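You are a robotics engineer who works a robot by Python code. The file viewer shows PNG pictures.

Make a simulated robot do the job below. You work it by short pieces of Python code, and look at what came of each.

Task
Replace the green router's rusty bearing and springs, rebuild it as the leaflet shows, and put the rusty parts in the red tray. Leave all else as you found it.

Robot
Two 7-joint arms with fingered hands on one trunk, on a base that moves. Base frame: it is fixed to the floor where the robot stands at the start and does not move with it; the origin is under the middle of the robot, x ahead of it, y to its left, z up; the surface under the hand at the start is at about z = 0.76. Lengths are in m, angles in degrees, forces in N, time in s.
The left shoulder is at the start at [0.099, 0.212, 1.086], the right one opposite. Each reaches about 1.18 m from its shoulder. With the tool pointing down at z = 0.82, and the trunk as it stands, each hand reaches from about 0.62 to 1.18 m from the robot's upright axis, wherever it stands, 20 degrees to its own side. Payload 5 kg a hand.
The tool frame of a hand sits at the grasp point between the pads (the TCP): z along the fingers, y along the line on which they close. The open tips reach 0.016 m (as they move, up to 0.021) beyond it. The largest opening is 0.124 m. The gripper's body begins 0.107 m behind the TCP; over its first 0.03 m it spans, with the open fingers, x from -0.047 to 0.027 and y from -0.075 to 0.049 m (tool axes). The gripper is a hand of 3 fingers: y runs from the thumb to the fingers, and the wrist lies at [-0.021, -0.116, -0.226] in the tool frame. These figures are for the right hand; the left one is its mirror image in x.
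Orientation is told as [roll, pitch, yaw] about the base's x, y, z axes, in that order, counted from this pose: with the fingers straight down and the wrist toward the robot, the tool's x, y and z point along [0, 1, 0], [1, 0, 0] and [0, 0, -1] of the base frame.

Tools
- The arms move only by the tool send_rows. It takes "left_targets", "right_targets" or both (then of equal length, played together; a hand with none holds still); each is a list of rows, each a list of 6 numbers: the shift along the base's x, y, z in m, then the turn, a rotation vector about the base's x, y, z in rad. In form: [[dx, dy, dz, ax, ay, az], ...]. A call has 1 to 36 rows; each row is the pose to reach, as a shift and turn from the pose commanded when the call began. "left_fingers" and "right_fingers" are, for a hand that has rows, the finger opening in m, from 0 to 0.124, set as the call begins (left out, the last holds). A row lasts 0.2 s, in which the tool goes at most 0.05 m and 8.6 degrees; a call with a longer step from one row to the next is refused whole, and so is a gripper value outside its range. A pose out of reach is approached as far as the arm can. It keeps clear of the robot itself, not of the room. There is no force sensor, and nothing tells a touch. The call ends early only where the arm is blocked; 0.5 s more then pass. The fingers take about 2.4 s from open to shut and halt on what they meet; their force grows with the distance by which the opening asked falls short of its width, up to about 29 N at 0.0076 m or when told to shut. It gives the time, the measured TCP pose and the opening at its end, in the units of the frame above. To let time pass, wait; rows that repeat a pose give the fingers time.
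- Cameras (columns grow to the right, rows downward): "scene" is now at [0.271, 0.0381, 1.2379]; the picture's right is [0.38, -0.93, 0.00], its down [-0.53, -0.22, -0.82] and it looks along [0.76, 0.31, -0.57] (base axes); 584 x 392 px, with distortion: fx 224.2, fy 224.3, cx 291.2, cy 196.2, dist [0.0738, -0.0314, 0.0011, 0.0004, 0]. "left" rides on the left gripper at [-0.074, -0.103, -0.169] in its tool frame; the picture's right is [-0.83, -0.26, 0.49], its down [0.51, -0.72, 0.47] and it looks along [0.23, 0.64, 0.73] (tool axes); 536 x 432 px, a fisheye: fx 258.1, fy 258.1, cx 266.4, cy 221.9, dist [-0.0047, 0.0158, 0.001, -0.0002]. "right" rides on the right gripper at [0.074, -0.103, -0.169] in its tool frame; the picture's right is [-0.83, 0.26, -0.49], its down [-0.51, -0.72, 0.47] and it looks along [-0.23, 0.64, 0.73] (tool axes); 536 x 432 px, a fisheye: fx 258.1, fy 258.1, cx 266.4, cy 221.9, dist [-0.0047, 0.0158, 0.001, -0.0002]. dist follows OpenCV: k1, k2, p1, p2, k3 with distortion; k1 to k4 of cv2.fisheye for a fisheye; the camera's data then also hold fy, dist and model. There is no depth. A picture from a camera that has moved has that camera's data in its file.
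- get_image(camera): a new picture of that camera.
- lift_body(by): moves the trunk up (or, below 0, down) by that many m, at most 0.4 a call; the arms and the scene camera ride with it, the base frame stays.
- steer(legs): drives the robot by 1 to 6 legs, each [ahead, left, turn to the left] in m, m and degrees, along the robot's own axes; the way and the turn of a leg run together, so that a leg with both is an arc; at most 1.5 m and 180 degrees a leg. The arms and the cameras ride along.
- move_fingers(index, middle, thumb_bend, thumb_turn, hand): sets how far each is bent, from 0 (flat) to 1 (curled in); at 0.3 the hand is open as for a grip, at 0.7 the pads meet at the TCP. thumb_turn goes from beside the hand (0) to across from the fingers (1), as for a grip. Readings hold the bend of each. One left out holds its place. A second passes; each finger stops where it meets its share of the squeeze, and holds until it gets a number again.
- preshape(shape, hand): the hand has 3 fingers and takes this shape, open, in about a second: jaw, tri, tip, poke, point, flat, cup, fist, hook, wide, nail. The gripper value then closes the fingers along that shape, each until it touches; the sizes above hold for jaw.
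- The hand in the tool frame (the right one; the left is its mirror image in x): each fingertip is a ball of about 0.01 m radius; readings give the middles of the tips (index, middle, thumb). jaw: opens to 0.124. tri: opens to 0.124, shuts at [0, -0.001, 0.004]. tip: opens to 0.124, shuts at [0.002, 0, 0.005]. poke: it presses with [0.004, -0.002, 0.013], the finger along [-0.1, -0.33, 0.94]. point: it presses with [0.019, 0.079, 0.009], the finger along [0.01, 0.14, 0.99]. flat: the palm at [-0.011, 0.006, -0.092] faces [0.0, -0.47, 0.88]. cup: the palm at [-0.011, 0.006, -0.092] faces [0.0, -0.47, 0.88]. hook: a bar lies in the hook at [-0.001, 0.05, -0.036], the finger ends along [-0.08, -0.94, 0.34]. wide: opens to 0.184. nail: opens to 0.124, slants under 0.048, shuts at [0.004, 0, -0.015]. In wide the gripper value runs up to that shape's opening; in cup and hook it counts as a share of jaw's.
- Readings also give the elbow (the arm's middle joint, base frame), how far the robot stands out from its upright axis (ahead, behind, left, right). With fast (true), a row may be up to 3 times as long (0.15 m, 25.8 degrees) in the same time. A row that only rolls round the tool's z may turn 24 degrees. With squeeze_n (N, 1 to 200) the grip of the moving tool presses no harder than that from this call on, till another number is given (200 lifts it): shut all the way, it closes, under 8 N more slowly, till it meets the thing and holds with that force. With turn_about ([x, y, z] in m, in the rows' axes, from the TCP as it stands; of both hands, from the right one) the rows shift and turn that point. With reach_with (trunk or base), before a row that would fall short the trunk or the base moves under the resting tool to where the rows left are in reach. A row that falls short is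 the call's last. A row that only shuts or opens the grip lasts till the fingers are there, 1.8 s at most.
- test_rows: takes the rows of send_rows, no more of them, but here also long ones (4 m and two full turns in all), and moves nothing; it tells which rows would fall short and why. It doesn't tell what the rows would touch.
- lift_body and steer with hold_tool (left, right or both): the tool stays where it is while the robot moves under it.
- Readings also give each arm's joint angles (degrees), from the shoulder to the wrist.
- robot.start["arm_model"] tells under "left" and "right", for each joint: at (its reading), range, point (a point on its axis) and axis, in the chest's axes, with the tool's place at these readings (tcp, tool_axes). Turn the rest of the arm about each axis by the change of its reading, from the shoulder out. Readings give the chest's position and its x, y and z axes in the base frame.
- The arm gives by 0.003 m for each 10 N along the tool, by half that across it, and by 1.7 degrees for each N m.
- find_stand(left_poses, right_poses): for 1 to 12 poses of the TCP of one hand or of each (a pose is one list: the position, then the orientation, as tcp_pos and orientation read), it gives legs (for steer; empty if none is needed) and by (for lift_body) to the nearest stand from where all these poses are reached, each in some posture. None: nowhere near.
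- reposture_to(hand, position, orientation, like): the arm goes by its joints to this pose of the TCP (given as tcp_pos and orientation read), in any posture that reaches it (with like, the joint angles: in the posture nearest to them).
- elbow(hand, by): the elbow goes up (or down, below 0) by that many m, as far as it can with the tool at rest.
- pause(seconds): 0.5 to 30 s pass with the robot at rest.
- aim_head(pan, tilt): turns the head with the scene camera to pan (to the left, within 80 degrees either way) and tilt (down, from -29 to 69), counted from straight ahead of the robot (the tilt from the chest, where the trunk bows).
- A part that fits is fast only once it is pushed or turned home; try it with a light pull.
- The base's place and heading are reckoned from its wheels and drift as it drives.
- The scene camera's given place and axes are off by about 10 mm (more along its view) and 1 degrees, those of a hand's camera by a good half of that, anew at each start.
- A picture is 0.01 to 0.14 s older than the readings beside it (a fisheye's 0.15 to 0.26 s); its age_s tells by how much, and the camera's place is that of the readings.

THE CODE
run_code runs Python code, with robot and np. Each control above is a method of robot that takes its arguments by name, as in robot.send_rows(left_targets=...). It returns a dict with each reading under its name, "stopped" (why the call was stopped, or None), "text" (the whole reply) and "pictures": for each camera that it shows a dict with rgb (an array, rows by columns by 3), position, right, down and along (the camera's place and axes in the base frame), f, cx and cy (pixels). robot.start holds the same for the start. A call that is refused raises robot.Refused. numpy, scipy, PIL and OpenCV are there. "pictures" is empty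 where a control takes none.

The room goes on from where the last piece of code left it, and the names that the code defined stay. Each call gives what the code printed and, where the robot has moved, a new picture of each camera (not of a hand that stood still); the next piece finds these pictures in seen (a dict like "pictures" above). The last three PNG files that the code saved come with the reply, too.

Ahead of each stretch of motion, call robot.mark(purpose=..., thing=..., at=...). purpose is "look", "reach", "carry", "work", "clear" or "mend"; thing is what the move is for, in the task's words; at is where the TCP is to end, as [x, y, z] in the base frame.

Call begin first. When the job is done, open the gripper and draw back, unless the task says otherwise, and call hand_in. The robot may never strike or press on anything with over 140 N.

Request:
begin()

```text
The code runs in /workdir/runs/start0.
clock: 0.0
left_tcp_pos: [0.574, 0.5076, 1.0228]
left_orientation: [-0.1, 0.0, 0.0]
left_gripper_width: 0.1238
left_shape: jaw
left_bend: [0.3, 0.3, 0.3, 0.97]
left_fingertips: [[-0.009, 0.0708, 0.0038], [0.0157, 0.0717, 0.0053], [-0.0003, -0.0726, 0.0014]]
left_joint angles: [46.7, 71.1, 26.5, 122.5, 75.1, -98.0, 23.0]
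left_elbow: [0.1571, 0.6693, 0.9549]
right_tcp_pos: [0.6891, -0.0871, 1.0358]
right_orientation: [0.0, 0.0, 0.0]
right_gripper_width: 0.1236
right_shape: jaw
right_bend: [0.3, 0.3, 0.3, 0.97]
right_fingertips: [[0.0092, 0.0709, 0.0041], [-0.0162, 0.0721, 0.0051], [-0.0004, -0.0722, 0.0018]]
right_joint angles: [110.1, 33.7, -46.3, 121.2, 55.0, -115.2, 62.4]
right_elbow: [0.5012, -0.4542, 0.9945]
trunk travel left (down, up): [-0.275, 0.288]
robot x, y, heading: [0.0006, 0.0024, -0.1]
stands out: [0.784, 0.297, 0.758, 0.549]
chest position: [0.083, -0.0005, 1.0983]
chest axes: [[0.8074, 0.0, -0.59], [0.0, 1.0, 0.0], [0.59, 0.0, 0.8074]]
head pan, tilt: [22.3, 34.8]
at 0 s; pictures: scene, right, left
```

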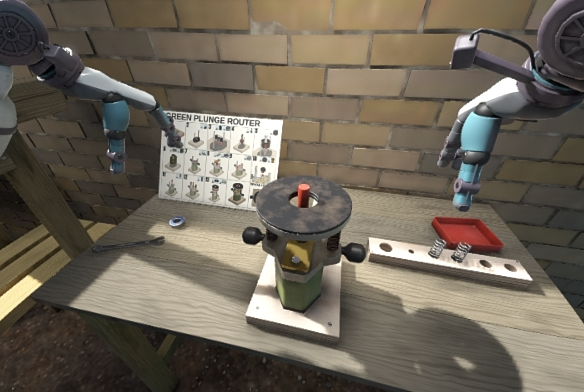

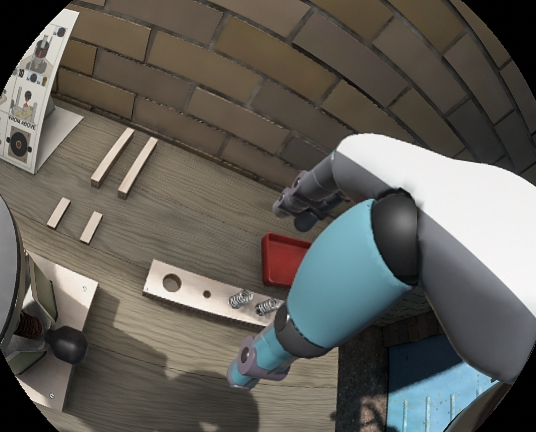

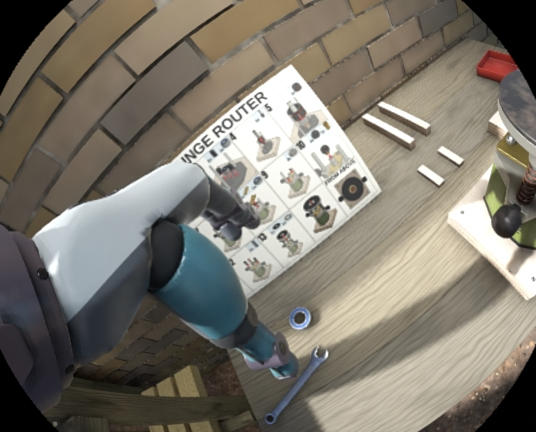

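```python
import cv2, os
from PIL import Image
print(robot.start.keys())
P=robot.start['pictures']
for k,v in P.items():
    print(k,{a:(b if a!='rgb' else b.shape) for a,b in v.items()})
def save(rgb,name,box=None,s=3):
    im=Image.fromarray(np.asarray(rgb).astype(np.uint8))
    if box: im=im.crop(box)
    im=im.resize((int(im.width*s),int(im.height*s)),Image.LANCZOS)
    im.save(name)
save(P['scene']['rgb'],'a.png',(140,100,300,220),8)
save(P['scene']['rgb'],'b.png',(220,160,400,350),6)
save(P['left']['rgb'],'c.png',(170,50,400,310),5)
print(robot.start['arm_model'])
print(os.getcwd())
```

```text
dict_keys(['stopped', 'text', 'clock', 'left_tcp_pos', 'left_orientation', 'left_gripper_width', 'left_shape', 'left_bend', 'left_fingertips', 'left_joint angles', 'left_elbow', 'right_tcp_pos', 'right_orientation', 'right_gripper_width', 'right_shape', 'right_bend', 'right_fingertips', 'right_joint angles', 'right_elbow', 'trunk travel left (down, up)', 'robot x, y, heading', 'stands out', 'chest position', 'chest axes', 'head pan, tilt', 'pictures', 'arm_model'])
scene {'position': array([0.271 , 0.0381, 1.2379]), 'right': array([ 0.3788, -0.9255,  0.    ]), 'down': array([-0.5276, -0.2159, -0.8216]), 'along': array([ 0.7604,  0.3112, -0.5701]), 'f': 224.2, 'cx': 291.2, 'cy': 196.2, 'fy': 224.3, 'dist': array([ 0.0738, -0.0314,  0.0011,  0.0004,  0.    ]), 'model': 'radial', 'age_s': 0.017, 'rgb': (392, 584, 3)}
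right {'position': array([ 0.5846, -0.0128,  1.2037]), 'right': array([ 0.2622, -0.8302,  0.492 ]), 'down': array([-0.7226, -0.5068, -0.4701]), 'along': array([ 0.6396, -0.2322, -0.7327]), 'f': 258.1, 'cx': 266.4, 'cy': 221.9, 'fy': 258.1, 'dist': array([-0.0047,  0.0158,  0.001 , -0.0002]), 'model': 'fisheye', 'age_s': 0.228, 'rgb': (432, 536, 3)}
left {'position': array([0.4697, 0.4341, 1.1912]), 'right': array([-0.2629, -0.8299, -0.4921]), 'down': array([-0.7205,  0.5081, -0.4719]), 'along': array([ 0.6417,  0.2305, -0.7315]), 'f': 258.1, 'cx': 266.4, 'cy': 221.9, 'fy': 258.1, 'dist': array([-0.0047,  0.0158,  0.001 , -0.0002]), 'model': 'fisheye', 'age_s': 0.156, 'rgb': (432, 536, 3)}
{'left': {'at': [46.74, 71.09, 26.51, 122.54, 75.06, -98.01, 22.99], 'range': [[-66.0, 170.0], [-23.0, 147.0], [-147.0, 147.0], [2.0, 144.0], [-164.0, 164.0], [-115.0, 115.0], [-172.0, 172.0]], 'point': [[0.02, 0.1279, 0.0], [0.02, 0.2117, 0.0], [0.0539, 0.3475, -0.0319], [0.1439, 0.6695, -0.0725], [0.1754, 0.6463, 0.068], [0.2147, 0.5301, 0.3421], [0.2673, 0.5301, 0.3262]], 'axis': [[0.0, -1.0, 0.0], [0.6853, 0.0, 0.7283], [-0.236, -0.946, 0.2221], [0.9224, -0.29, -0.255], [-0.1308, 0.3868, -0.9128], [-0.1133, -0.9205, -0.3739], [-0.9571, 0.0001, 0.2897]], 'slides': [False, False, False, False, False, False, False], 'tcp': [0.4412, 0.5087, 0.2283], 'tool_axes': [[0.0001, 1.0, 0.0], [0.8074, -0.0001, 0.59], [0.59, 0.0, -0.8074]]}, 'right': {'at': [110.09, 33.75, -46.3, 121.2, 54.98, -115.17, 62.39], 'range': [[-66.0, 170.0], [-23.0, 147.0], [-147.0, 147.0], [2.0, 144.0], [-164.0, 164.0], [-115.0, 115.0], [-172.0, 172.0]], 'point': [[0.02, -0.128, 0.0], [0.02, -0.2117, 0.0], [0.1321, -0.2915, 0.041], [0.3986, -0.4559, 0.1649], [0.3849, -0.3485, 0.2625], [0.2994, -0.1076, 0.4202], [0.352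, -0.1077, 0.4042]], 'axis': [[0.0, -1.0, 0.0], [0.3436, 0.0, -0.9391], [0.7809, -0.5555, 0.2857], [-0.6088, -0.5744, 0.5471], [-0.2849, 0.802, 0.5251], [0.257, -0.4638, 0.8479], [0.957, -0.0003, -0.2902]], 'slides': [False, False, False, False, False, False, False], 'tcp': [0.5259, -0.0864, 0.3063], 'tool_axes': [[0.0004, 1.0, 0.0002], [0.8077, -0.0005, 0.5896], [0.5896, -0.0001, -0.8077]]}}
/workdir/runs/start0
at 0 s; pictures: a.png, b.png, c.png
```

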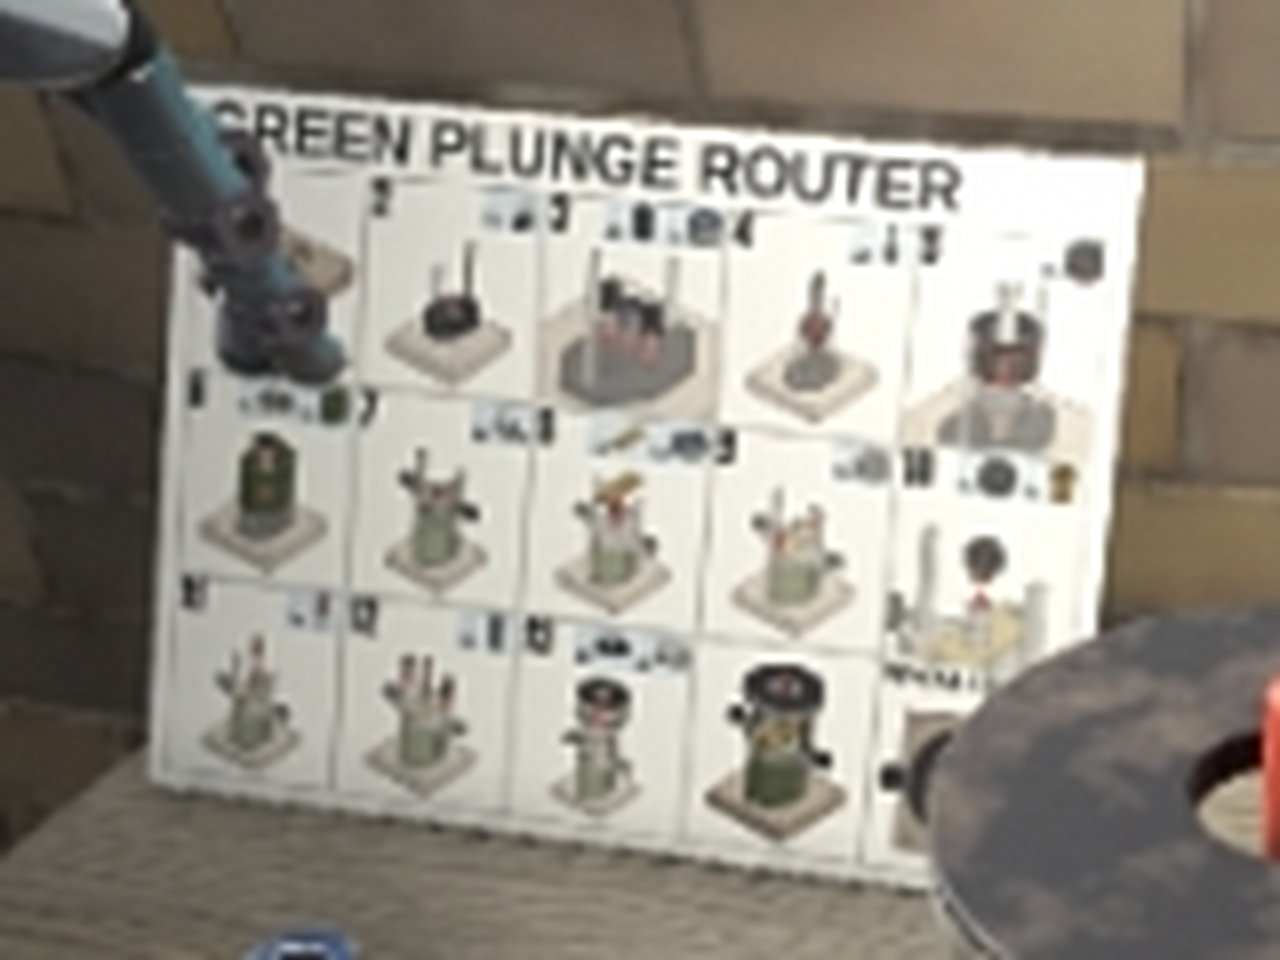

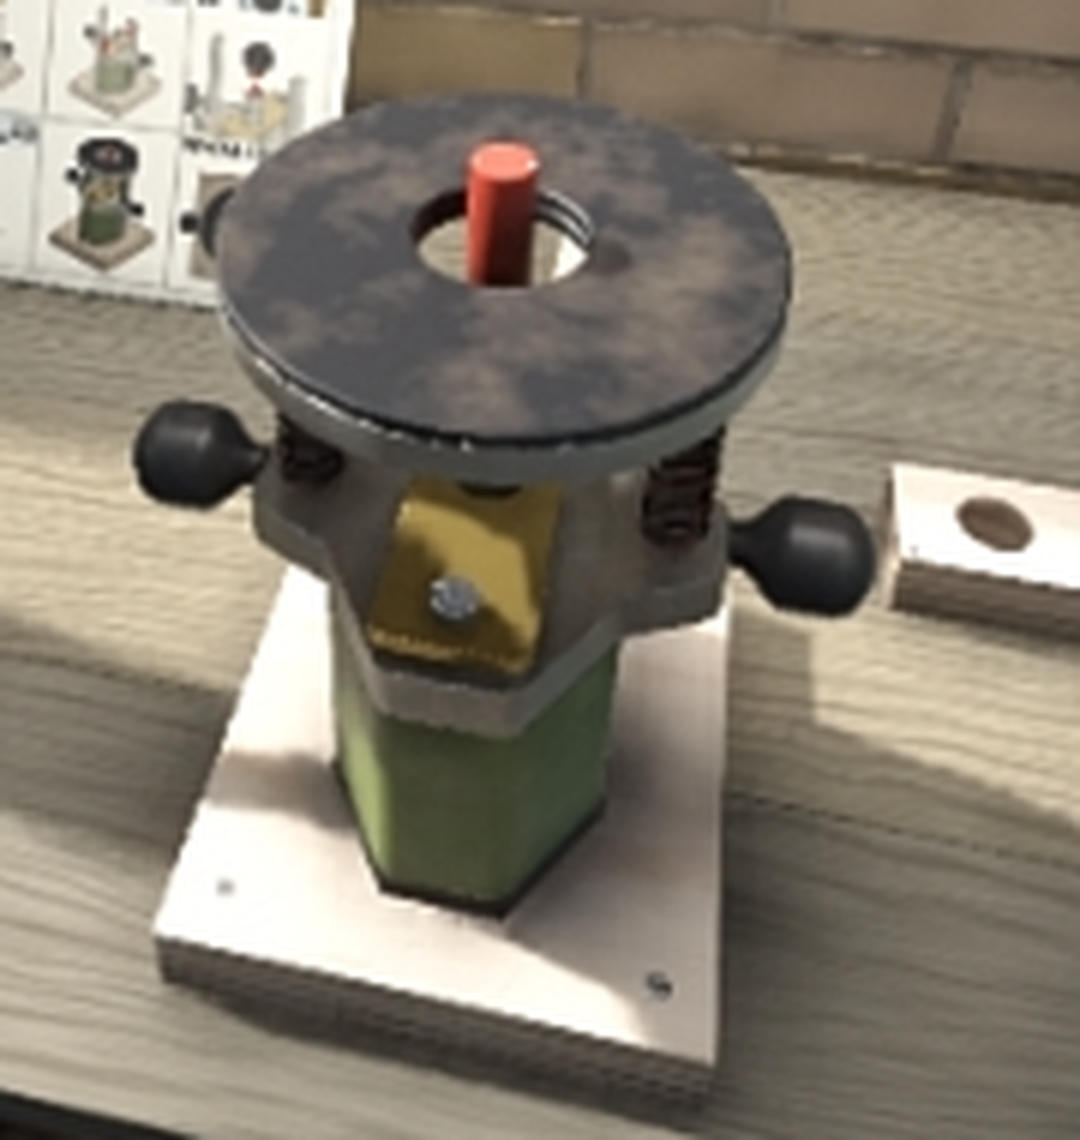

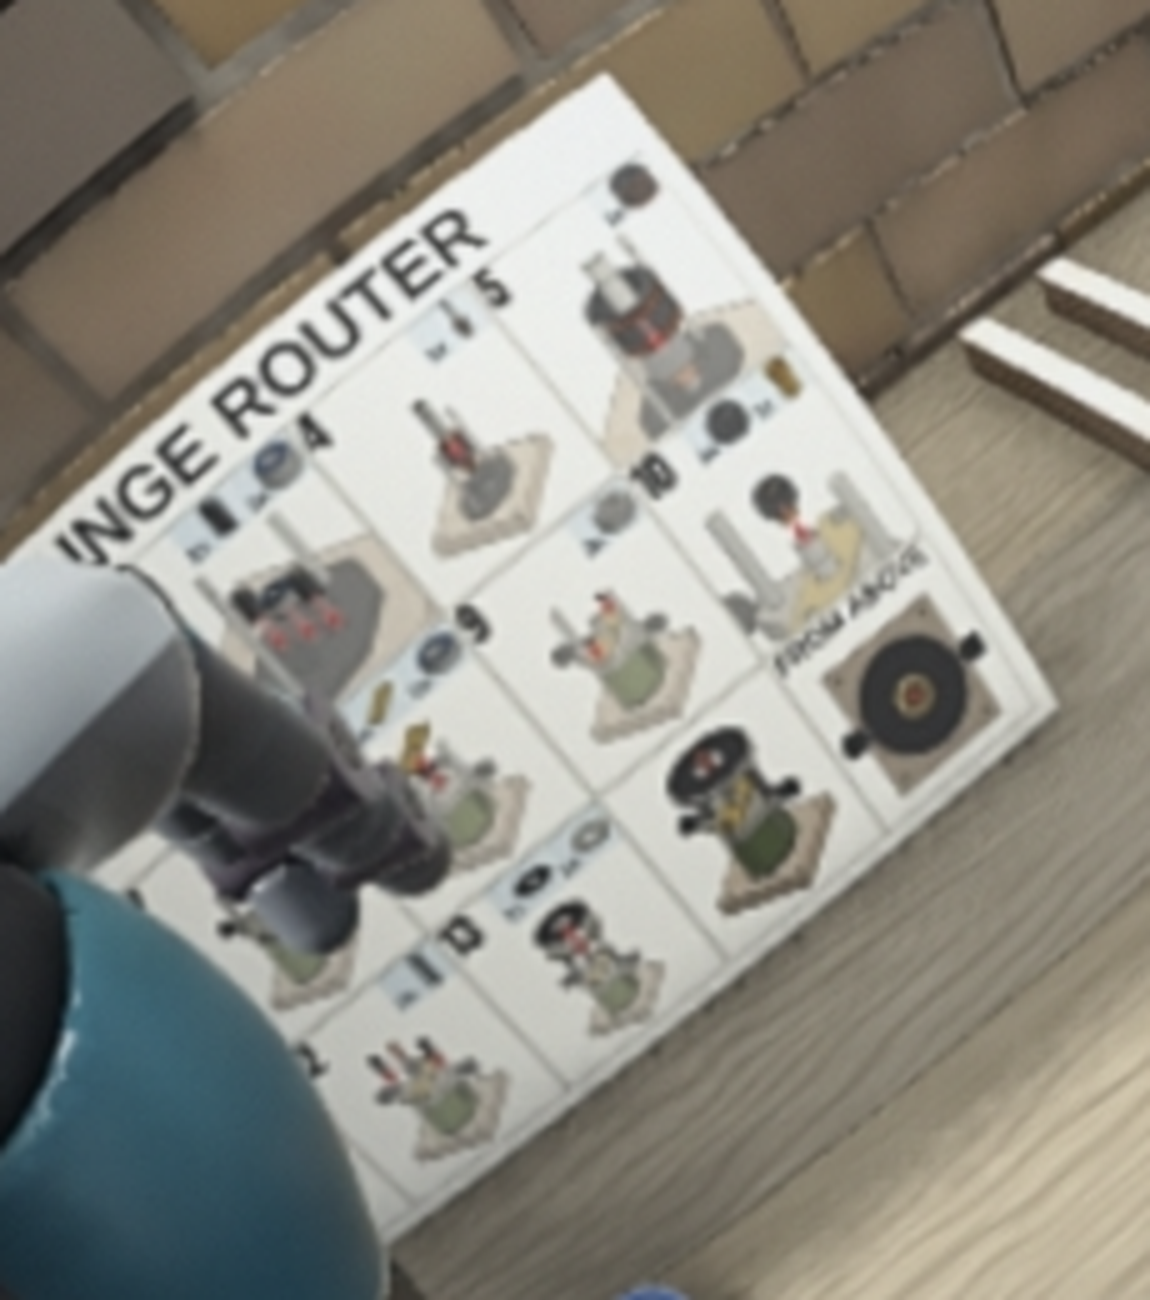

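```python
from scipy.spatial.transform import Rotation as Rot
from scipy.optimize import least_squares
np.set_printoptions(precision=4,suppress=True,linewidth=160)
def camR(c): return np.array([c['right'],c['down'],c['along']]).T
def Kof(c): return np.array([[c['f'],0,c['cx']],[0,c.get('fy',c['f']),c['cy']],[0,0,1.]])
def ray(c,uv):
    uv=np.array(uv,float).reshape(-1,2)
    if c['model']=='fisheye':
        x=(uv[:,0]-c['cx'])/c['f']; y=(uv[:,1]-c['cy'])/c['fy']
        td=np.hypot(x,y); th=td.copy(); k=c['dist']
        for i in range(12):
            th=td/(1+k[0]*th**2+k[1]*th**4+k[2]*th**6+k[3]*th**8)
        s=np.sin(th)/np.maximum(td,1e-9)
        d=np.c_[x*s,y*s,np.cos(th)]
    else:
        n=cv2.undistortPoints(uv.reshape(-1,1,2),Kof(c),np.array(c['dist'])).reshape(-1,2)
        d=np.c_[n,np.ones(len(n))]; d/=np.linalg.norm(d,axis=1)[:,None]
    d=d@camR(c).T
    return d[0] if len(d)==1 else d
def proj(c,p):
    p=np.array(p,float).reshape(-1,3)
    q=(p-c['position'])@camR(c)
    if c['model']=='fisheye':
        r=np.hypot(q[:,0],q[:,1]); th=np.arctan2(r,q[:,2]); k=c['dist']
        td=th*(1+k[0]*th**2+k[1]*th**4+k[2]*th**6+k[3]*th**8)
        u=np.c_[c['cx']+c['f']*td*q[:,0]/np.maximum(r,1e-9), c['cy']+c['fy']*td*q[:,1]/np.maximum(r,1e-9)]
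    else:
        x=q[:,0]/q[:,2]; y=q[:,1]/q[:,2]; k1,k2,p1,p2,k3=c['dist']; r2=x*x+y*y
        f=1+k1*r2+k2*r2**2+k3*r2**3
        xd=x*f+2*p1*x*y+p2*(r2+2*x*x); yd=y*f+p1*(r2+2*y*y)+2*p2*x*y
        u=np.c_[c['cx']+c['f']*xd,c['cy']+c['fy']*yd]
    return u[0] if len(u)==1 else u
def onz(c,uv,z):
    d=np.atleast_2d(ray(c,uv)); t=(z-c['position'][2])/d[:,2]
    r=c['position']+d*t[:,None]
    return r[0] if len(r)==1 else r
def tri(obs):
    A=np.zeros((3,3)); b=np.zeros(3)
    for c,uv in obs:
        d=ray(c,uv); M=np.eye(3)-np.outer(d,d); A+=M; b+=M@c['position']
    p=np.linalg.solve(A,b)
    return p,[np.round(proj(c,p)-np.array(uv),1).tolist() for c,uv in obs]
from PIL import ImageDraw
def zoom(c,name,box,s=6,pts=None,grid=10,gain=1.0,gamma=1.0):
    a=np.asarray(c['rgb']).astype(float)
    a=np.clip(255*(np.clip(a*gain/255,0,1))**gamma,0,255).astype(np.uint8)
    im=Image.fromarray(a).crop(box); im=im.resize((im.width*s,im.height*s),Image.BICUBIC)
    d=ImageDraw.Draw(im)
    if grid:
        for u in range((box[0]//grid+1)*grid,box[2],grid):
            X=(u+0.5-box[0])*s; d.line([X,0,X,8],fill=(255,255,0)); d.text((X+2,8),str(u),fill=(255,255,0))
        for v in range((box[1]//grid+1)*grid,box[3],grid):
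            Y=(v+0.5-box[1])*s; d.line([0,Y,8,Y],fill=(255,255,0)); d.text((10,Y-5),str(v),fill=(255,255,0))
    if pts is not None:
        for u in np.atleast_2d(proj(c,pts)):
            X=(u[0]+0.5-box[0])*s; Y=(u[1]+0.5-box[1])*s
            d.ellipse([X-1.5,Y-1.5,X+1.5,Y+1.5],fill=(0,255,0))
    im.save(name)
S0,R0,L0=P['scene'],P['right'],P['left']
zoom(S0,'a.png',(350,200,550,300),7)
zoom(R0,'b.png',(0,110,330,420),4,grid=20)
zoom(L0,'c.png',(250,40,536,432),4,grid=20)
```

```text
at 0 s; pictures: a.png, b.png, c.png
```

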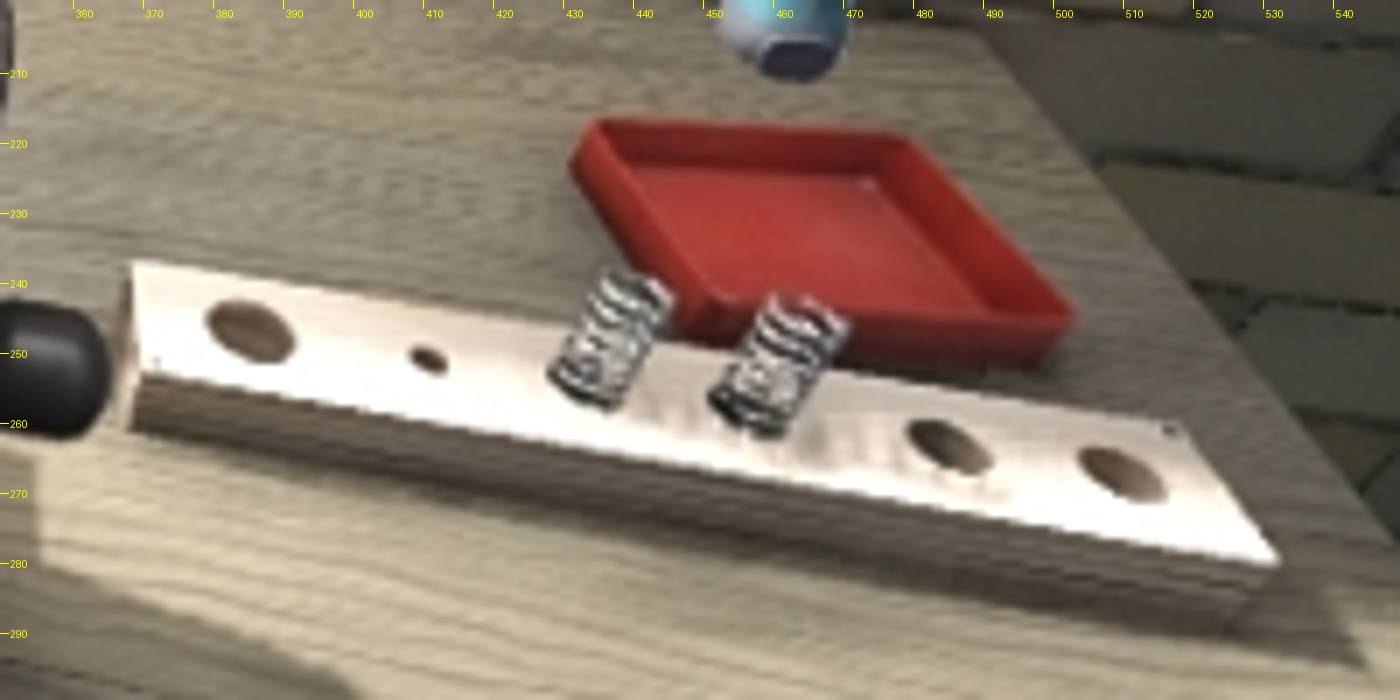

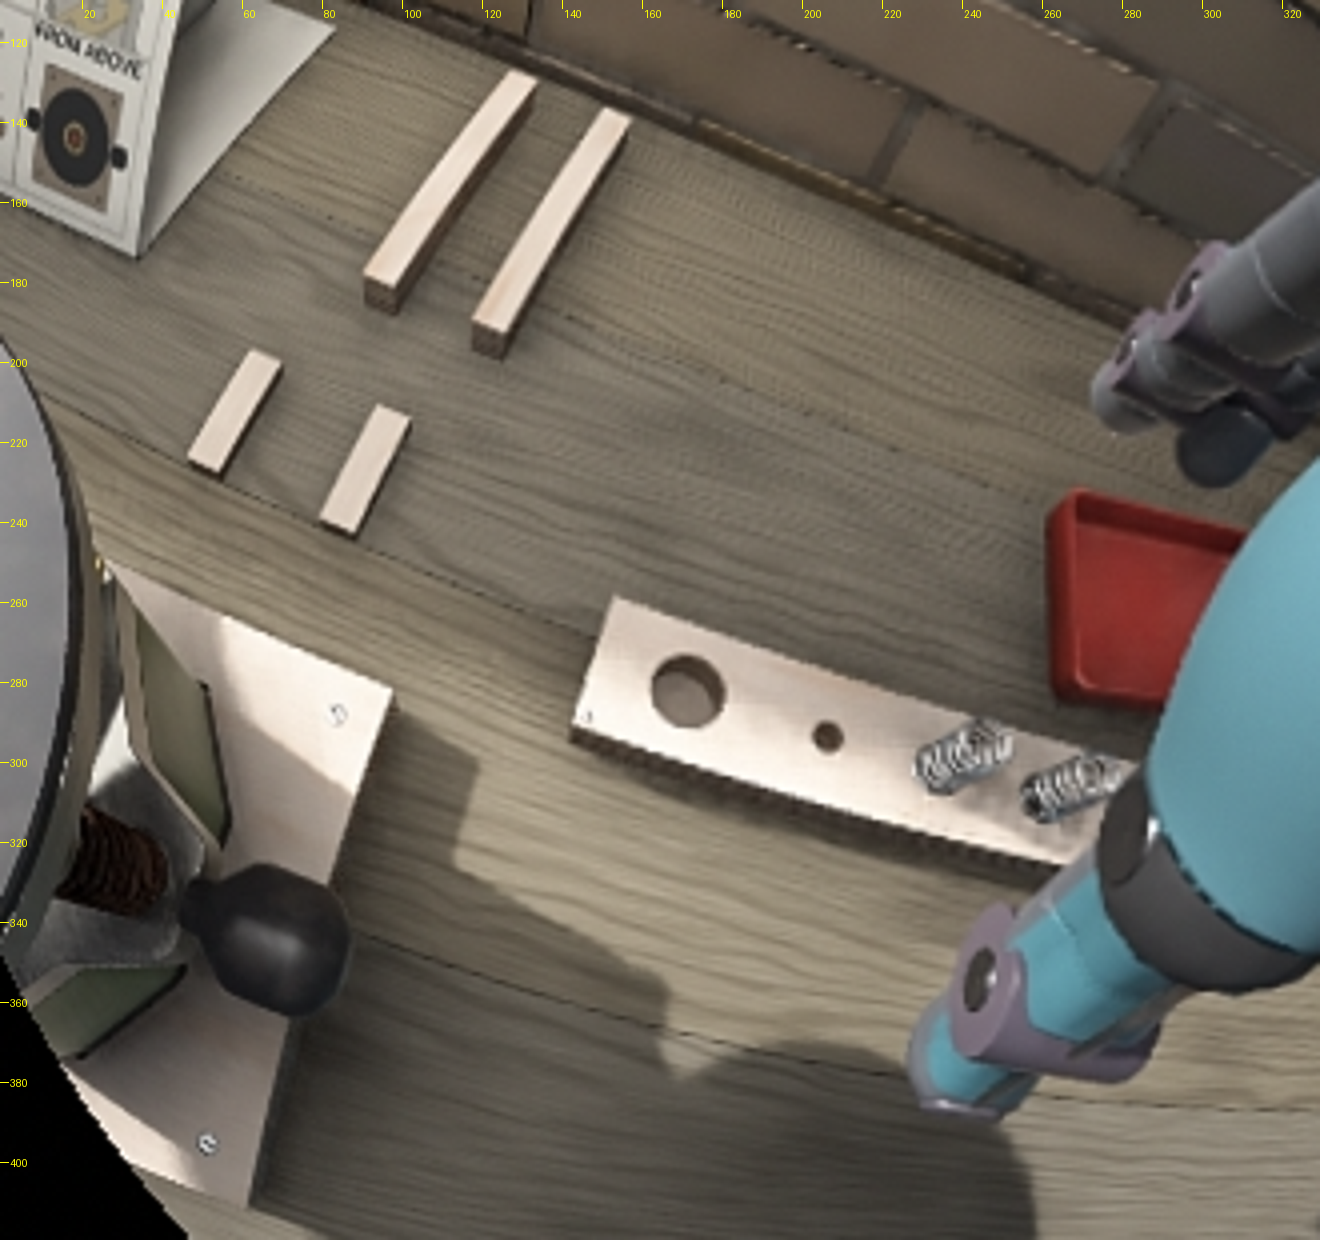

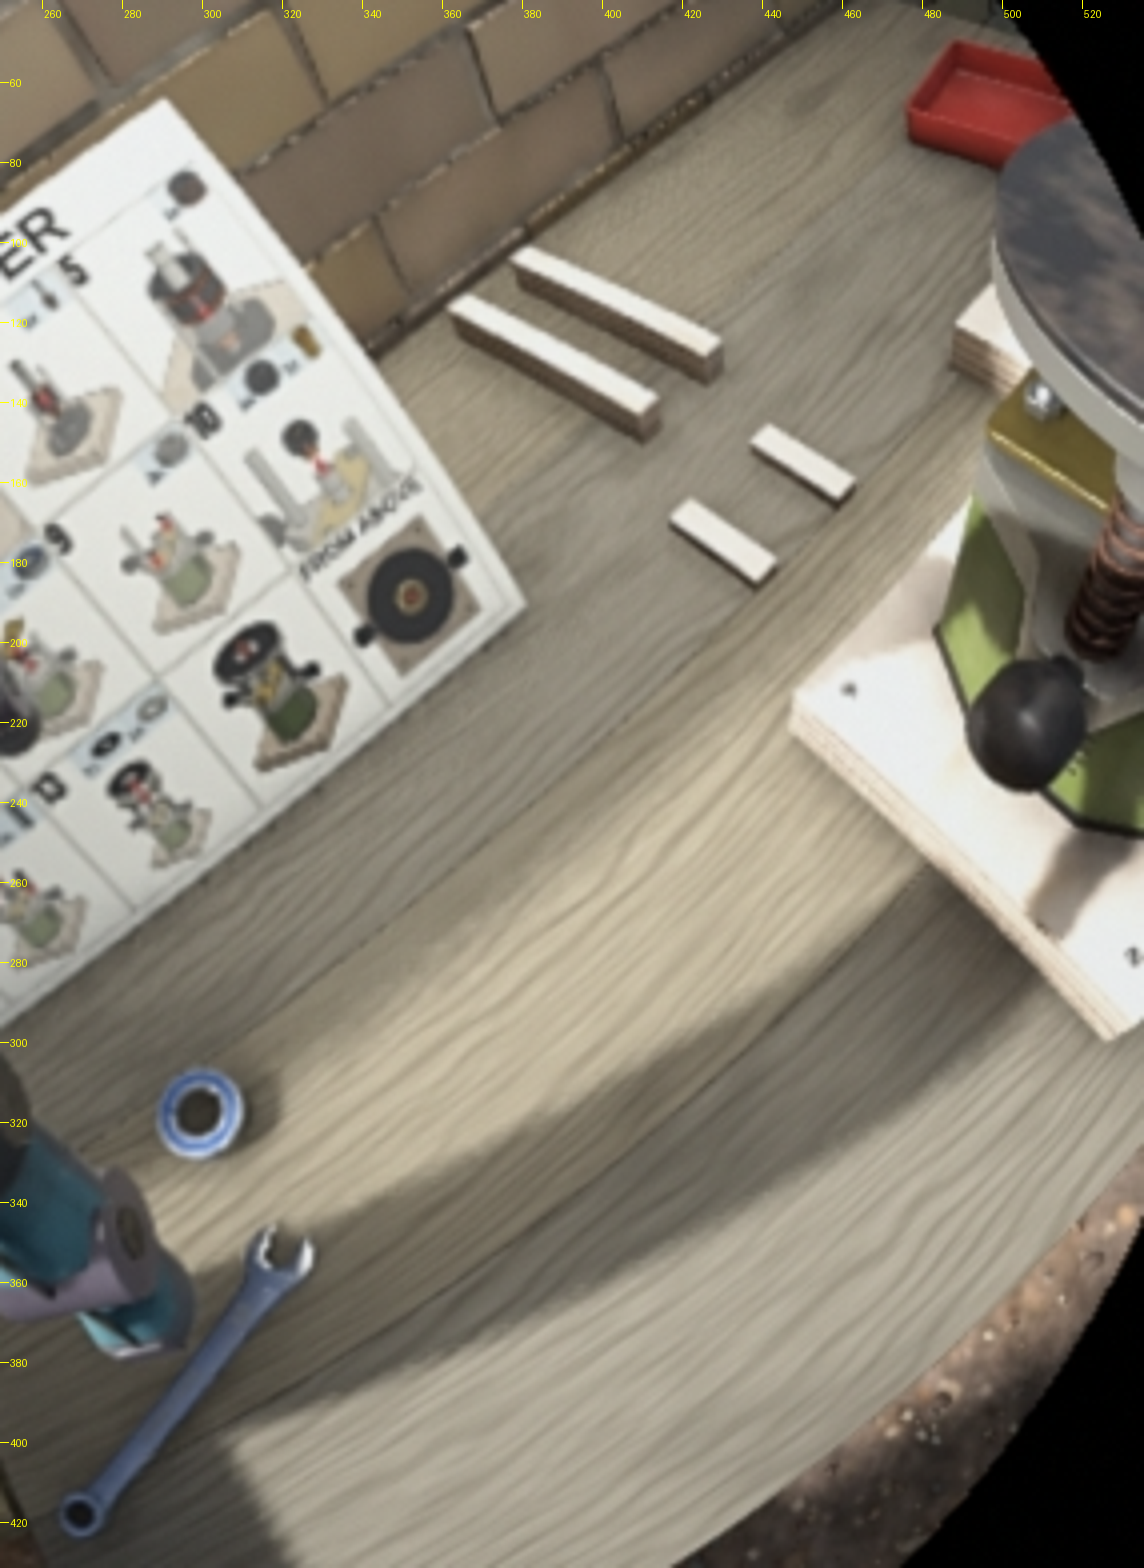

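```python
for n,o in dict(
 hole1=[(S0,(385.3,247)),(R0,(171.3,282.3))],
 hole2=[(S0,(410.7,251)),(R0,(206.3,293.5))],
 rackFL=[(S0,(368.5,237)),(R0,(153,258.5)),(L0,(488.3,120))],
 scrNR=[(S0,(329.3,323.6)),(R0,(51.3,395))],
 scrNL=[(S0,(257.2,307.4)),(L0,(533,278.5))],
 bearing=[(S0,(177,221.5)),(L0,(299.3,317.8))],
 knobL=[(S0,(252,235.3)),(L0,(506,220.5))],
 knobR=[(S0,(354,252.4)),(R0,(68.5,344.5))],
 leafBR=[(R0,(33.5,173.5)),(L0,(380.5,190.5))],
 leafTR=[(S0,(282.5,119.3)),(L0,(290.5,64.3)),(R0,(78.5,13))],
 short1a=[(R0,(62,196.5)),(L0,(416.8,169.6))],
 short1b=[(R0,(54.3,227.5)),(L0,(443.2,179.8))],
 short2a=[(R0,(94,210.5)),(L0,(437,150))],
 short2b=[(R0,(87.5,242.6)),(L0,(463,159.3))],
 long1a=[(R0,(127,126.5)),(L0,(361.3,116.7))],
 long1b=[(R0,(98,180)),(L0,(413.8,138.3))],
 long2a=[(R0,(150.5,136)),(L0,(377,104))],
 long2b=[(R0,(125.3,191.6)),(L0,(429.5,124.7))],
).items(): print(n,*tri(o))
print(onz(S0,[(160,196),(161,111)],0.76))
print(onz(S0,[(31,297),(490,205),(544,294),(156,198)],0.76))
print(onz(S0,[(485,263.4),(510,267.4),(433,254.5),(456,258.5)],0.785))
print(onz(S0,[(435,216.5),(479,218.5),(503,244.5),(452,242)],0.785))
zoom(S0,'a.png',(80,180,240,270),8)
```

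```text
hole1 [ 0.7149 -0.0263  0.8201] [[-0.8, -0.3], [0.9, 0.7]]
hole2 [ 0.7272 -0.083   0.8178] [[-0.5, -0.2], [0.6, 0.4]]
rackFL [0.7486 0.0183 0.7922] [[-3.4, 3.2], [2.0, -1.0], [0.1, -4.3]]
scrNR [0.4836 0.0541 0.8271] [[-0.5, -0.3], [0.5, 0.4]]
scrNL [0.4667 0.2008 0.7908] [[-4.4, 4.1], [-0.6, -7.3]]
bearing [0.6156 0.5626 0.7793] [[-3.8, 1.9], [0.5, -6.3]]
knobL [0.5428 0.2447 0.9018] [[-3.8, 3.9], [-1.3, -9.1]]
knobR [0.5643 0.0405 0.9298] [[-1.1, -0.6], [1.6, 1.4]]
leafBR [0.759  0.3256 0.7662] [[-0.3, 0.8], [-0.6, -0.7]]
leafTR [0.9093 0.344  1.0275] [[-4.6, 2.8], [-1.0, -8.0], [3.7, 3.2]]
short1a [0.7553 0.2363 0.767 ] [[-0.5, 1.3], [-0.9, -0.9]]
short1b [0.7013 0.2082 0.7648] [[-0.1, 0.2], [-0.1, -0.1]]
short2a [0.7705 0.1661 0.7643] [[-0.5, 1.3], [-0.8, -0.9]]
short2b [0.7147 0.1387 0.7638] [[-0.1, 0.2], [-0.1, -0.2]]
long1a [0.9693 0.2396 0.7829] [[-1.1, 2.8], [-1.8, -2.1]]
long1b [0.8174 0.1935 0.7826] [[-0.7, 2.0], [-1.3, -1.4]]
long2a [0.9826 0.1797 0.7819] [[-1.1, 2.7], [-1.7, -2.0]]
long2b [0.8304 0.135  0.779 ] [[-0.8, 2.2], [-1.4, -1.5]]
[[0.7276 0.7455 0.76  ]
 [1.6057 1.6856 0.76  ]]
[[ 0.3285  0.6852  0.76  ]
 [ 1.118  -0.3496  0.76  ]
 [ 0.7686 -0.3693  0.76  ]
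 [ 0.7128  0.7481  0.76  ]]
[[ 0.7899 -0.2541  0.785 ]
 [ 0.7987 -0.3044  0.785 ]
 [ 0.7721 -0.1441  0.785 ]
 [ 0.78   -0.1939  0.785 ]]
[[ 0.9416 -0.164   0.785 ]
 [ 0.9809 -0.2814  0.785 ]
 [ 0.8808 -0.3126  0.785 ]
 [ 0.8397 -0.1939  0.785 ]]
at 0 s; pictures: a.png
```

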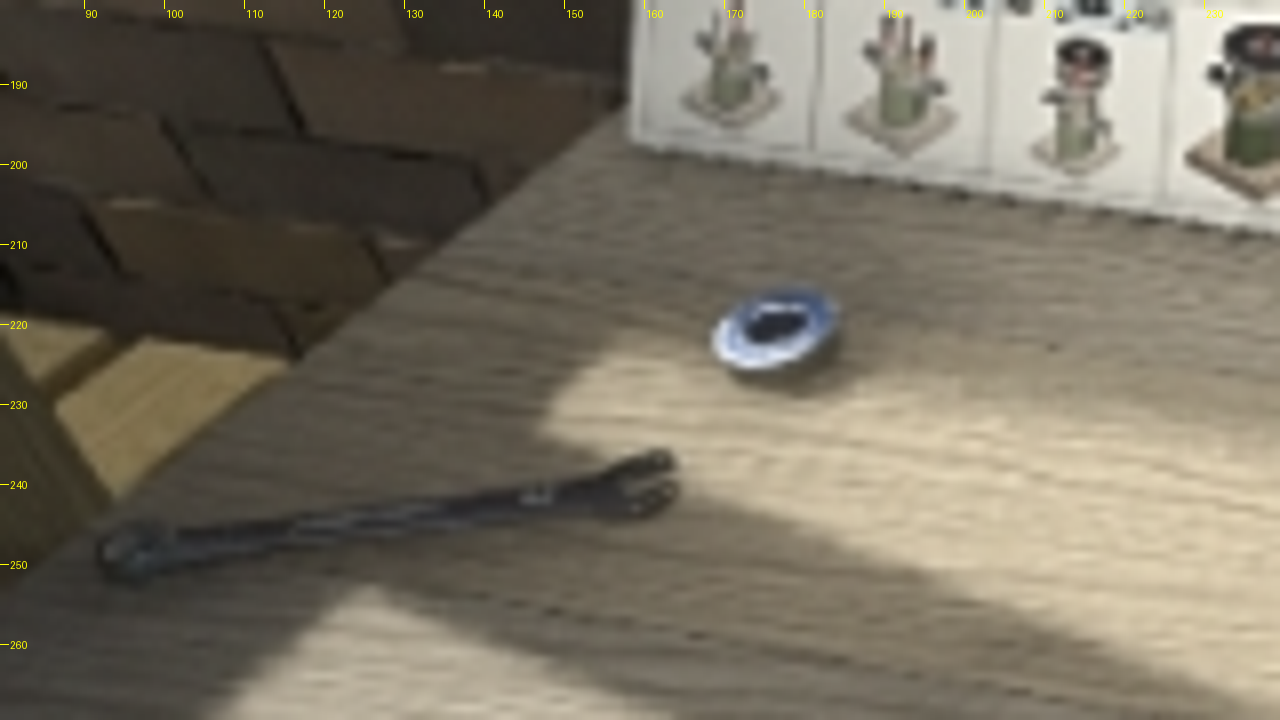

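```python
import pickle, time
from scipy.spatial.transform import Slerp
RB=np.array([[0,1,0],[1,0,0],[0,0,-1.]]).T
def Rof(o): return Rot.from_euler('xyz',o,degrees=True).as_matrix()@RB
def oof(R): return Rot.from_matrix(R@RB.T).as_euler('xyz',degrees=True)
ST=dict(robot.start)
PIC=[]
def logpics(r,tag=''):
    out={}
    for k,c in r.get('pictures',{}).items():
        c=dict(c); c['cam']=k; c['tag']=tag; c['id']=len(PIC)
        c['st']={a:b for a,b in ST.items() if a not in('pictures','text','arm_model')}
        PIC.append(c); out[k]=c
    return out
def upd(r):
    for k,v in r.items():
        if k not in('pictures',): ST[k]=v
    return r
_p=logpics(robot.start,'start'); S0,R0,L0=_p['scene'],_p['right'],_p['left']
def pose(h): return np.array(ST[h+'_tcp_pos'],float),Rof(ST[h+'_orientation'])
CMD={h:pose(h) for h in('left','right')}
def snap(cam,tag=''):
    r=robot.get_image(camera=cam); upd(r); return logpics(r,tag)[cam]
def path(p0,R0_,wps,v=0.04,w=7.5,ease=True):
    # wps: list of (pos,R); returns list of (pos,R) at even pace with eased ends
    P_=[np.array(p0,float)]+[np.array(a,float) for a,b in wps]; Rs=[R0_]+[b for a,b in wps]
    L=[0]
    for i in range(1,len(P_)):
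        ang=np.degrees(Rot.from_matrix(Rs[i]@Rs[i-1].T).magnitude())
        L.append(L[-1]+max(np.linalg.norm(P_[i]-P_[i-1])/v,ang/w,1e-6))
    L=np.array(L); sl=Slerp(L,Rot.from_matrix(Rs))
    if ease and L[-1]>2.5:
        n=int(np.ceil(L[-1]+1.1)); st=np.ones(n); st[0]=0.55; st[-1]=0.4
    else:
        n=max(1,int(np.ceil(L[-1]-1e-6))); st=np.ones(n)
    s=np.minimum(np.cumsum(st)/st.sum()*L[-1],L[-1])
    Pa=np.array(P_)
    return [(np.array([np.interp(t,L,Pa[:,k]) for k in range(3)]),sl([t]).as_matrix()[0]) for t in s]
def torows(h,ps):
    p0,R_=CMD[h]
    return [list(map(float,np.r_[p-p0,Rot.from_matrix(R@R_.T).as_rotvec()])) for p,R in ps]
def brief(h):
    print(h,ST[h+'_tcp_pos'],ST[h+'_orientation'],'w',ST[h+'_gripper_width'],'q',ST[h+'_joint angles'],'elb',ST[h+'_elbow'],'t',ST['clock'],'STOP:' if ST['stopped'] else '',ST['stopped'] or '')
def play(h,ps,fingers=None,quiet=False,**kw):
    r=None
    for i in range(0,len(ps),36):
        seg=ps[i:i+36]
        a={h+'_targets':torows(h,seg)}
        if fingers is not None and i==0: a[h+'_fingers']=float(fingers)
        r=upd(robot.send_rows(**a,**kw))
        if r['stopped']:
            print(r['text']); CMD[h]=pose(h); break
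        CMD[h]=seg[-1]
    if not quiet: brief(h)
    return r
def asR(o,h): 
    if o is None: return CMD[h][1]
    o=np.array(o,float); return o if o.shape==(3,3) else Rof(o)
def go(h,*wps,fingers=None,v=0.04,w=7.5,quiet=False,**kw):
    return play(h,path(*CMD[h],[(p,asR(o,h)) for p,o in wps],v,w),fingers,quiet,**kw)
def test(h,*wps):
    r=robot.test_rows(**{h+'_targets':torows(h,[(np.array(p,float),asR(o,h)) for p,o in wps])}); print(r['text']); return r
MOUNT={}
for h,c in(('left',L0),('right',R0)):
    p,R=pose(h); MOUNT[h]=(R.T@(c['position']-p),R.T@camR(c)); print(MOUNT[h])
def vcam(h,p,o):
    R=asR(o,h); c=dict(L0 if h=='left' else R0); t,M=MOUNT[h]; A=R@M
    c.update(position=np.array(p)+R@t,right=A[:,0],down=A[:,1],along=A[:,2]); return c
print(onz(L0,[(250,296),(380.5,190.5)],0.765), onz(L0,[(299.3,317.8)],0.772))
tp,to=[0.625,0.585,0.87],[0,-15,28]
c=vcam('left',tp,to); print(c['position'])
print(proj(c,[[0.759,0.326,0.766],[0.87,0.35,1.02],[0.69,0.72,0.766],[0.80,0.75,1.02],[0.745,0.49,0.86]]))
test('left',(tp,to))
```

```text
(array([-0.0738, -0.1043, -0.1683]), array([[-0.829 ,  0.5089,  0.2318],
       [-0.2629, -0.7205,  0.6417],
       [ 0.4935,  0.471 ,  0.7311]]))
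(array([ 0.0743, -0.1045, -0.1679]), array([[-0.8302, -0.5068, -0.2322],
       [ 0.2622, -0.7226,  0.6396],
       [-0.492 ,  0.4701,  0.7327]]))
[[0.6962 0.6552 0.765 ]
 [0.7578 0.3251 0.765 ]] [0.6078 0.5698 0.772 ]
[0.5322 0.4521 1.0055]
[[523.3683 188.4793]
 [425.3092 -44.5124]
 [241.4094 277.7688]
 [150.3129 115.2964]
 [378.2246 161.5531]]
every row is in reach
left fingertips at the last pose, as now bent (base frame): [[0.69, 0.611, 0.884], [0.679, 0.633, 0.883], [0.564, 0.554, 0.849]]
at 0 s; pictures: scene
```

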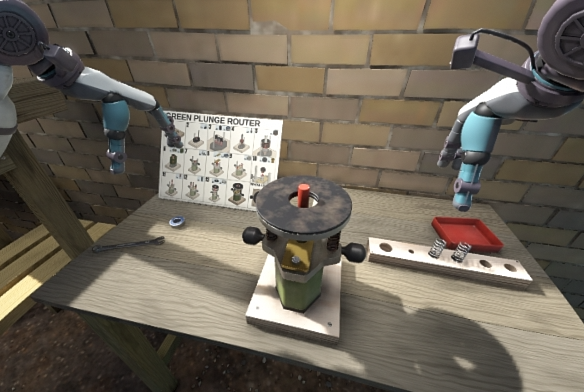

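```python
robot.mark(purpose='look',thing='leaflet',at=[0.625,0.585,0.87])
r=go('left',([0.625,0.585,0.87],[0,-15,26]))
L1=snap('left','leaf'); S1=snap('scene','leaf')
zoom(L1,'a.png',(200,0,536,340),4,grid=20)
```

```text
left [0.6239, 0.5847, 0.8693] [0.0, -14.7, 25.8] w 0.1236 q [31.1, 52.3, 28.5, 125.8, 34.5, -84.6, 32.7] elb [0.1069, 0.6003, 0.8067] t 1.7
at 2 s; pictures: scene, left, a.png
```

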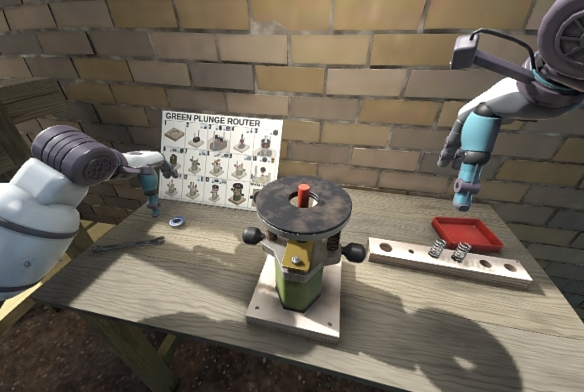

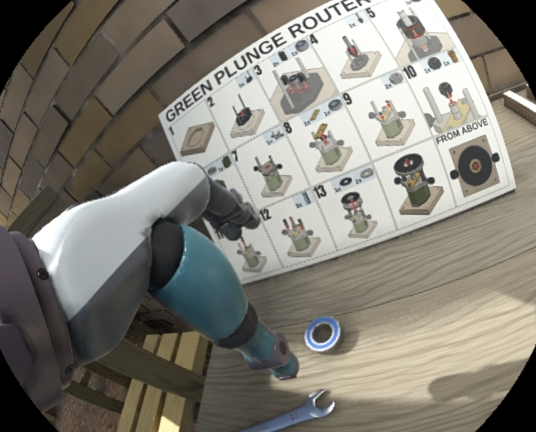

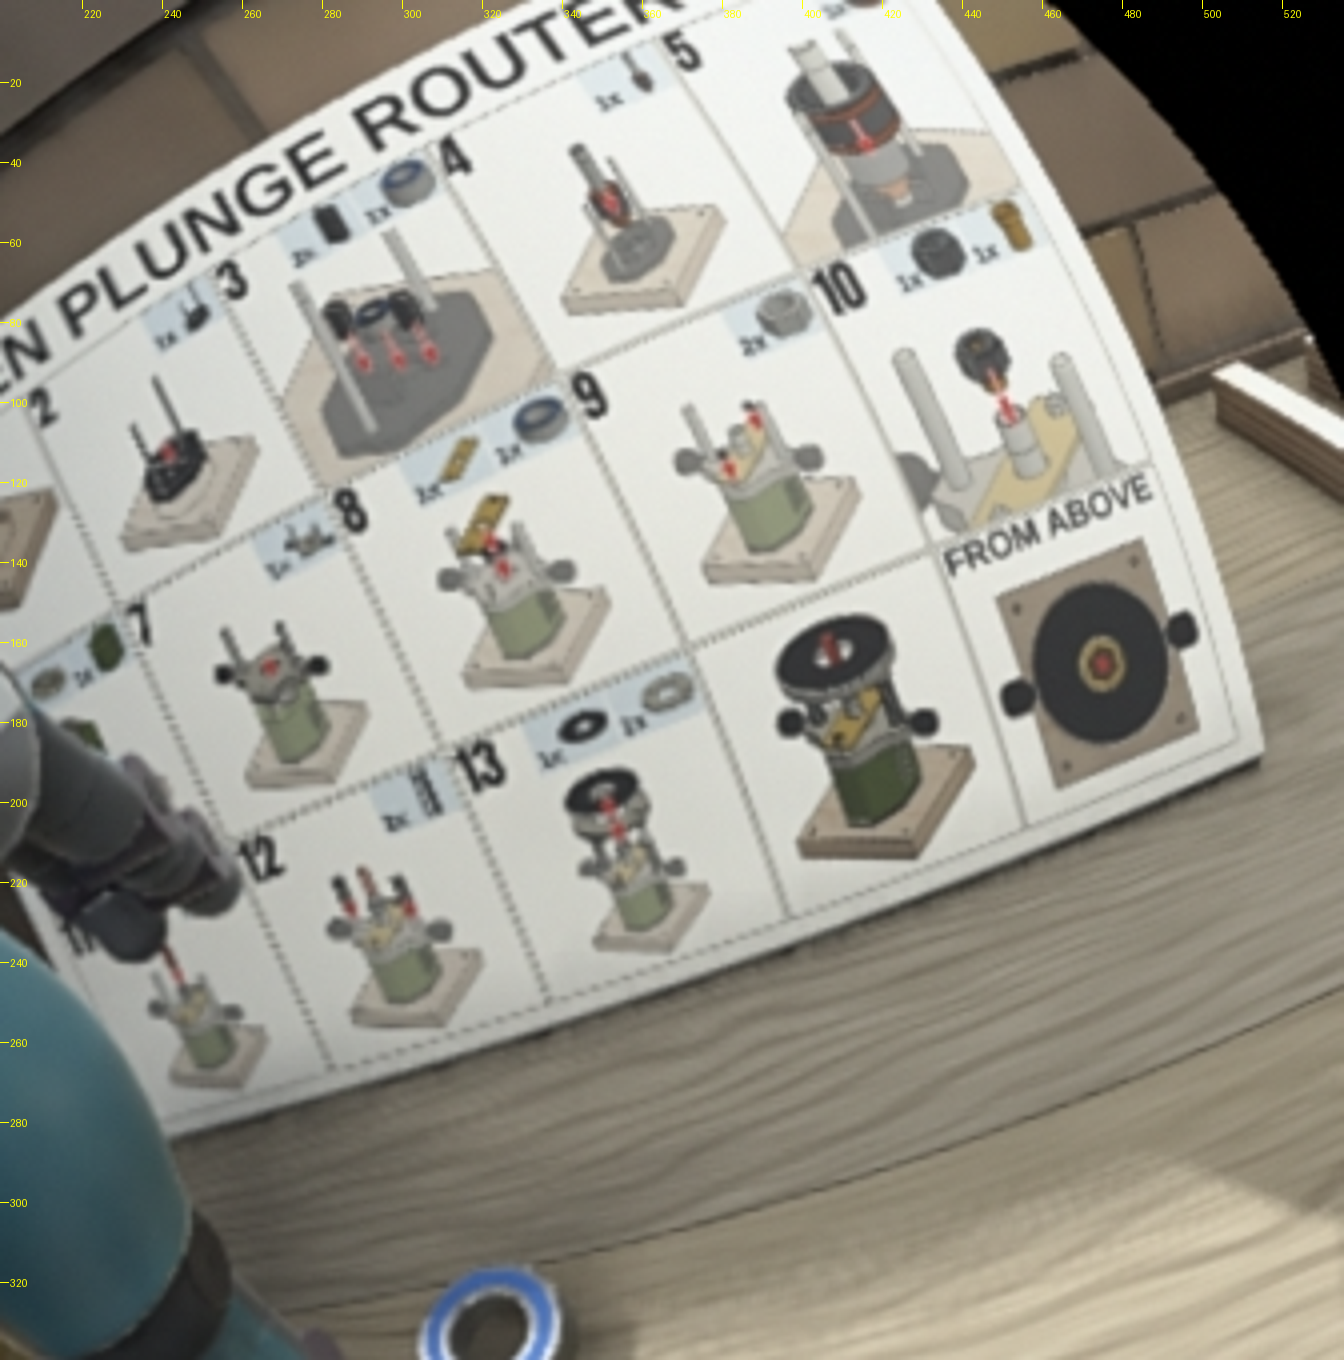

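```python
def snapavg(cam,n=5,tag=''):
    c=snap(cam,tag); acc=np.asarray(c['rgb']).astype(float)
    for i in range(n-1):
        acc+=robot.get_image(camera=cam)['pictures'][cam]['rgb']
    c['rgb']=acc/n; return c
def sharpen(a,sig=1.0,amt=1.2):
    a=np.asarray(a).astype(np.float32); return np.clip(a+amt*(a-cv2.GaussianBlur(a,(0,0),sig)),0,255)
def pin(c,name,target,half,n=1100,up=(0,0,1),sh=0,gain=1,gamma=1,pts=None):
    # pinhole re-view toward target, half-width 'half' metres at the target's distance
    t=np.array(target,float); a=t-c['position']; a/=np.linalg.norm(a)
    r_=np.cross(a,up); r_/=np.linalg.norm(r_); d=np.cross(a,r_)
    g=np.linspace(-half,half,n); X,Y=np.meshgrid(g,g)
    uv=proj(c,t+X.reshape(-1,1)*r_+Y.reshape(-1,1)*d).reshape(n,n,2).astype(np.float32)
    src=sharpen(c['rgb'],1.0,sh) if sh else np.asarray(c['rgb']).astype(np.float32)
    im=cv2.remap(src,uv[...,0],uv[...,1],cv2.INTER_CUBIC)
    im=(255*np.clip(im*gain/255,0,1)**gamma).astype(np.uint8)
    if pts is not None:
        for p in np.atleast_2d(pts):
            q=p-c['position']; q=q/(q@a)*np.linalg.norm(t-c['position'])
            cv2.circle(im,(int(round((q@r_+half)/(2*half)*(n-1))),int(round((q@d+half)/(2*half)*(n-1)))),1,(0,255,0),-1)
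    if name: Image.fromarray(im).save(name)
    return im
L1=snapavg('left',8,'leaf')
pin(L1,'a.png',L1['position']+0.27*ray(L1,(362,125)),0.085,1300,sh=1.5)
pin(L1,'b.png',L1['position']+0.28*ray(L1,(450,130)),0.085,1300,sh=1.5)
pin(L1,'c.png',L1['position']+0.27*ray(L1,(335,215)),0.09,1300,sh=1.5)
print(ST['clock'])
```

```text
1.7
at 2 s; pictures: a.png, b.png, c.png
```

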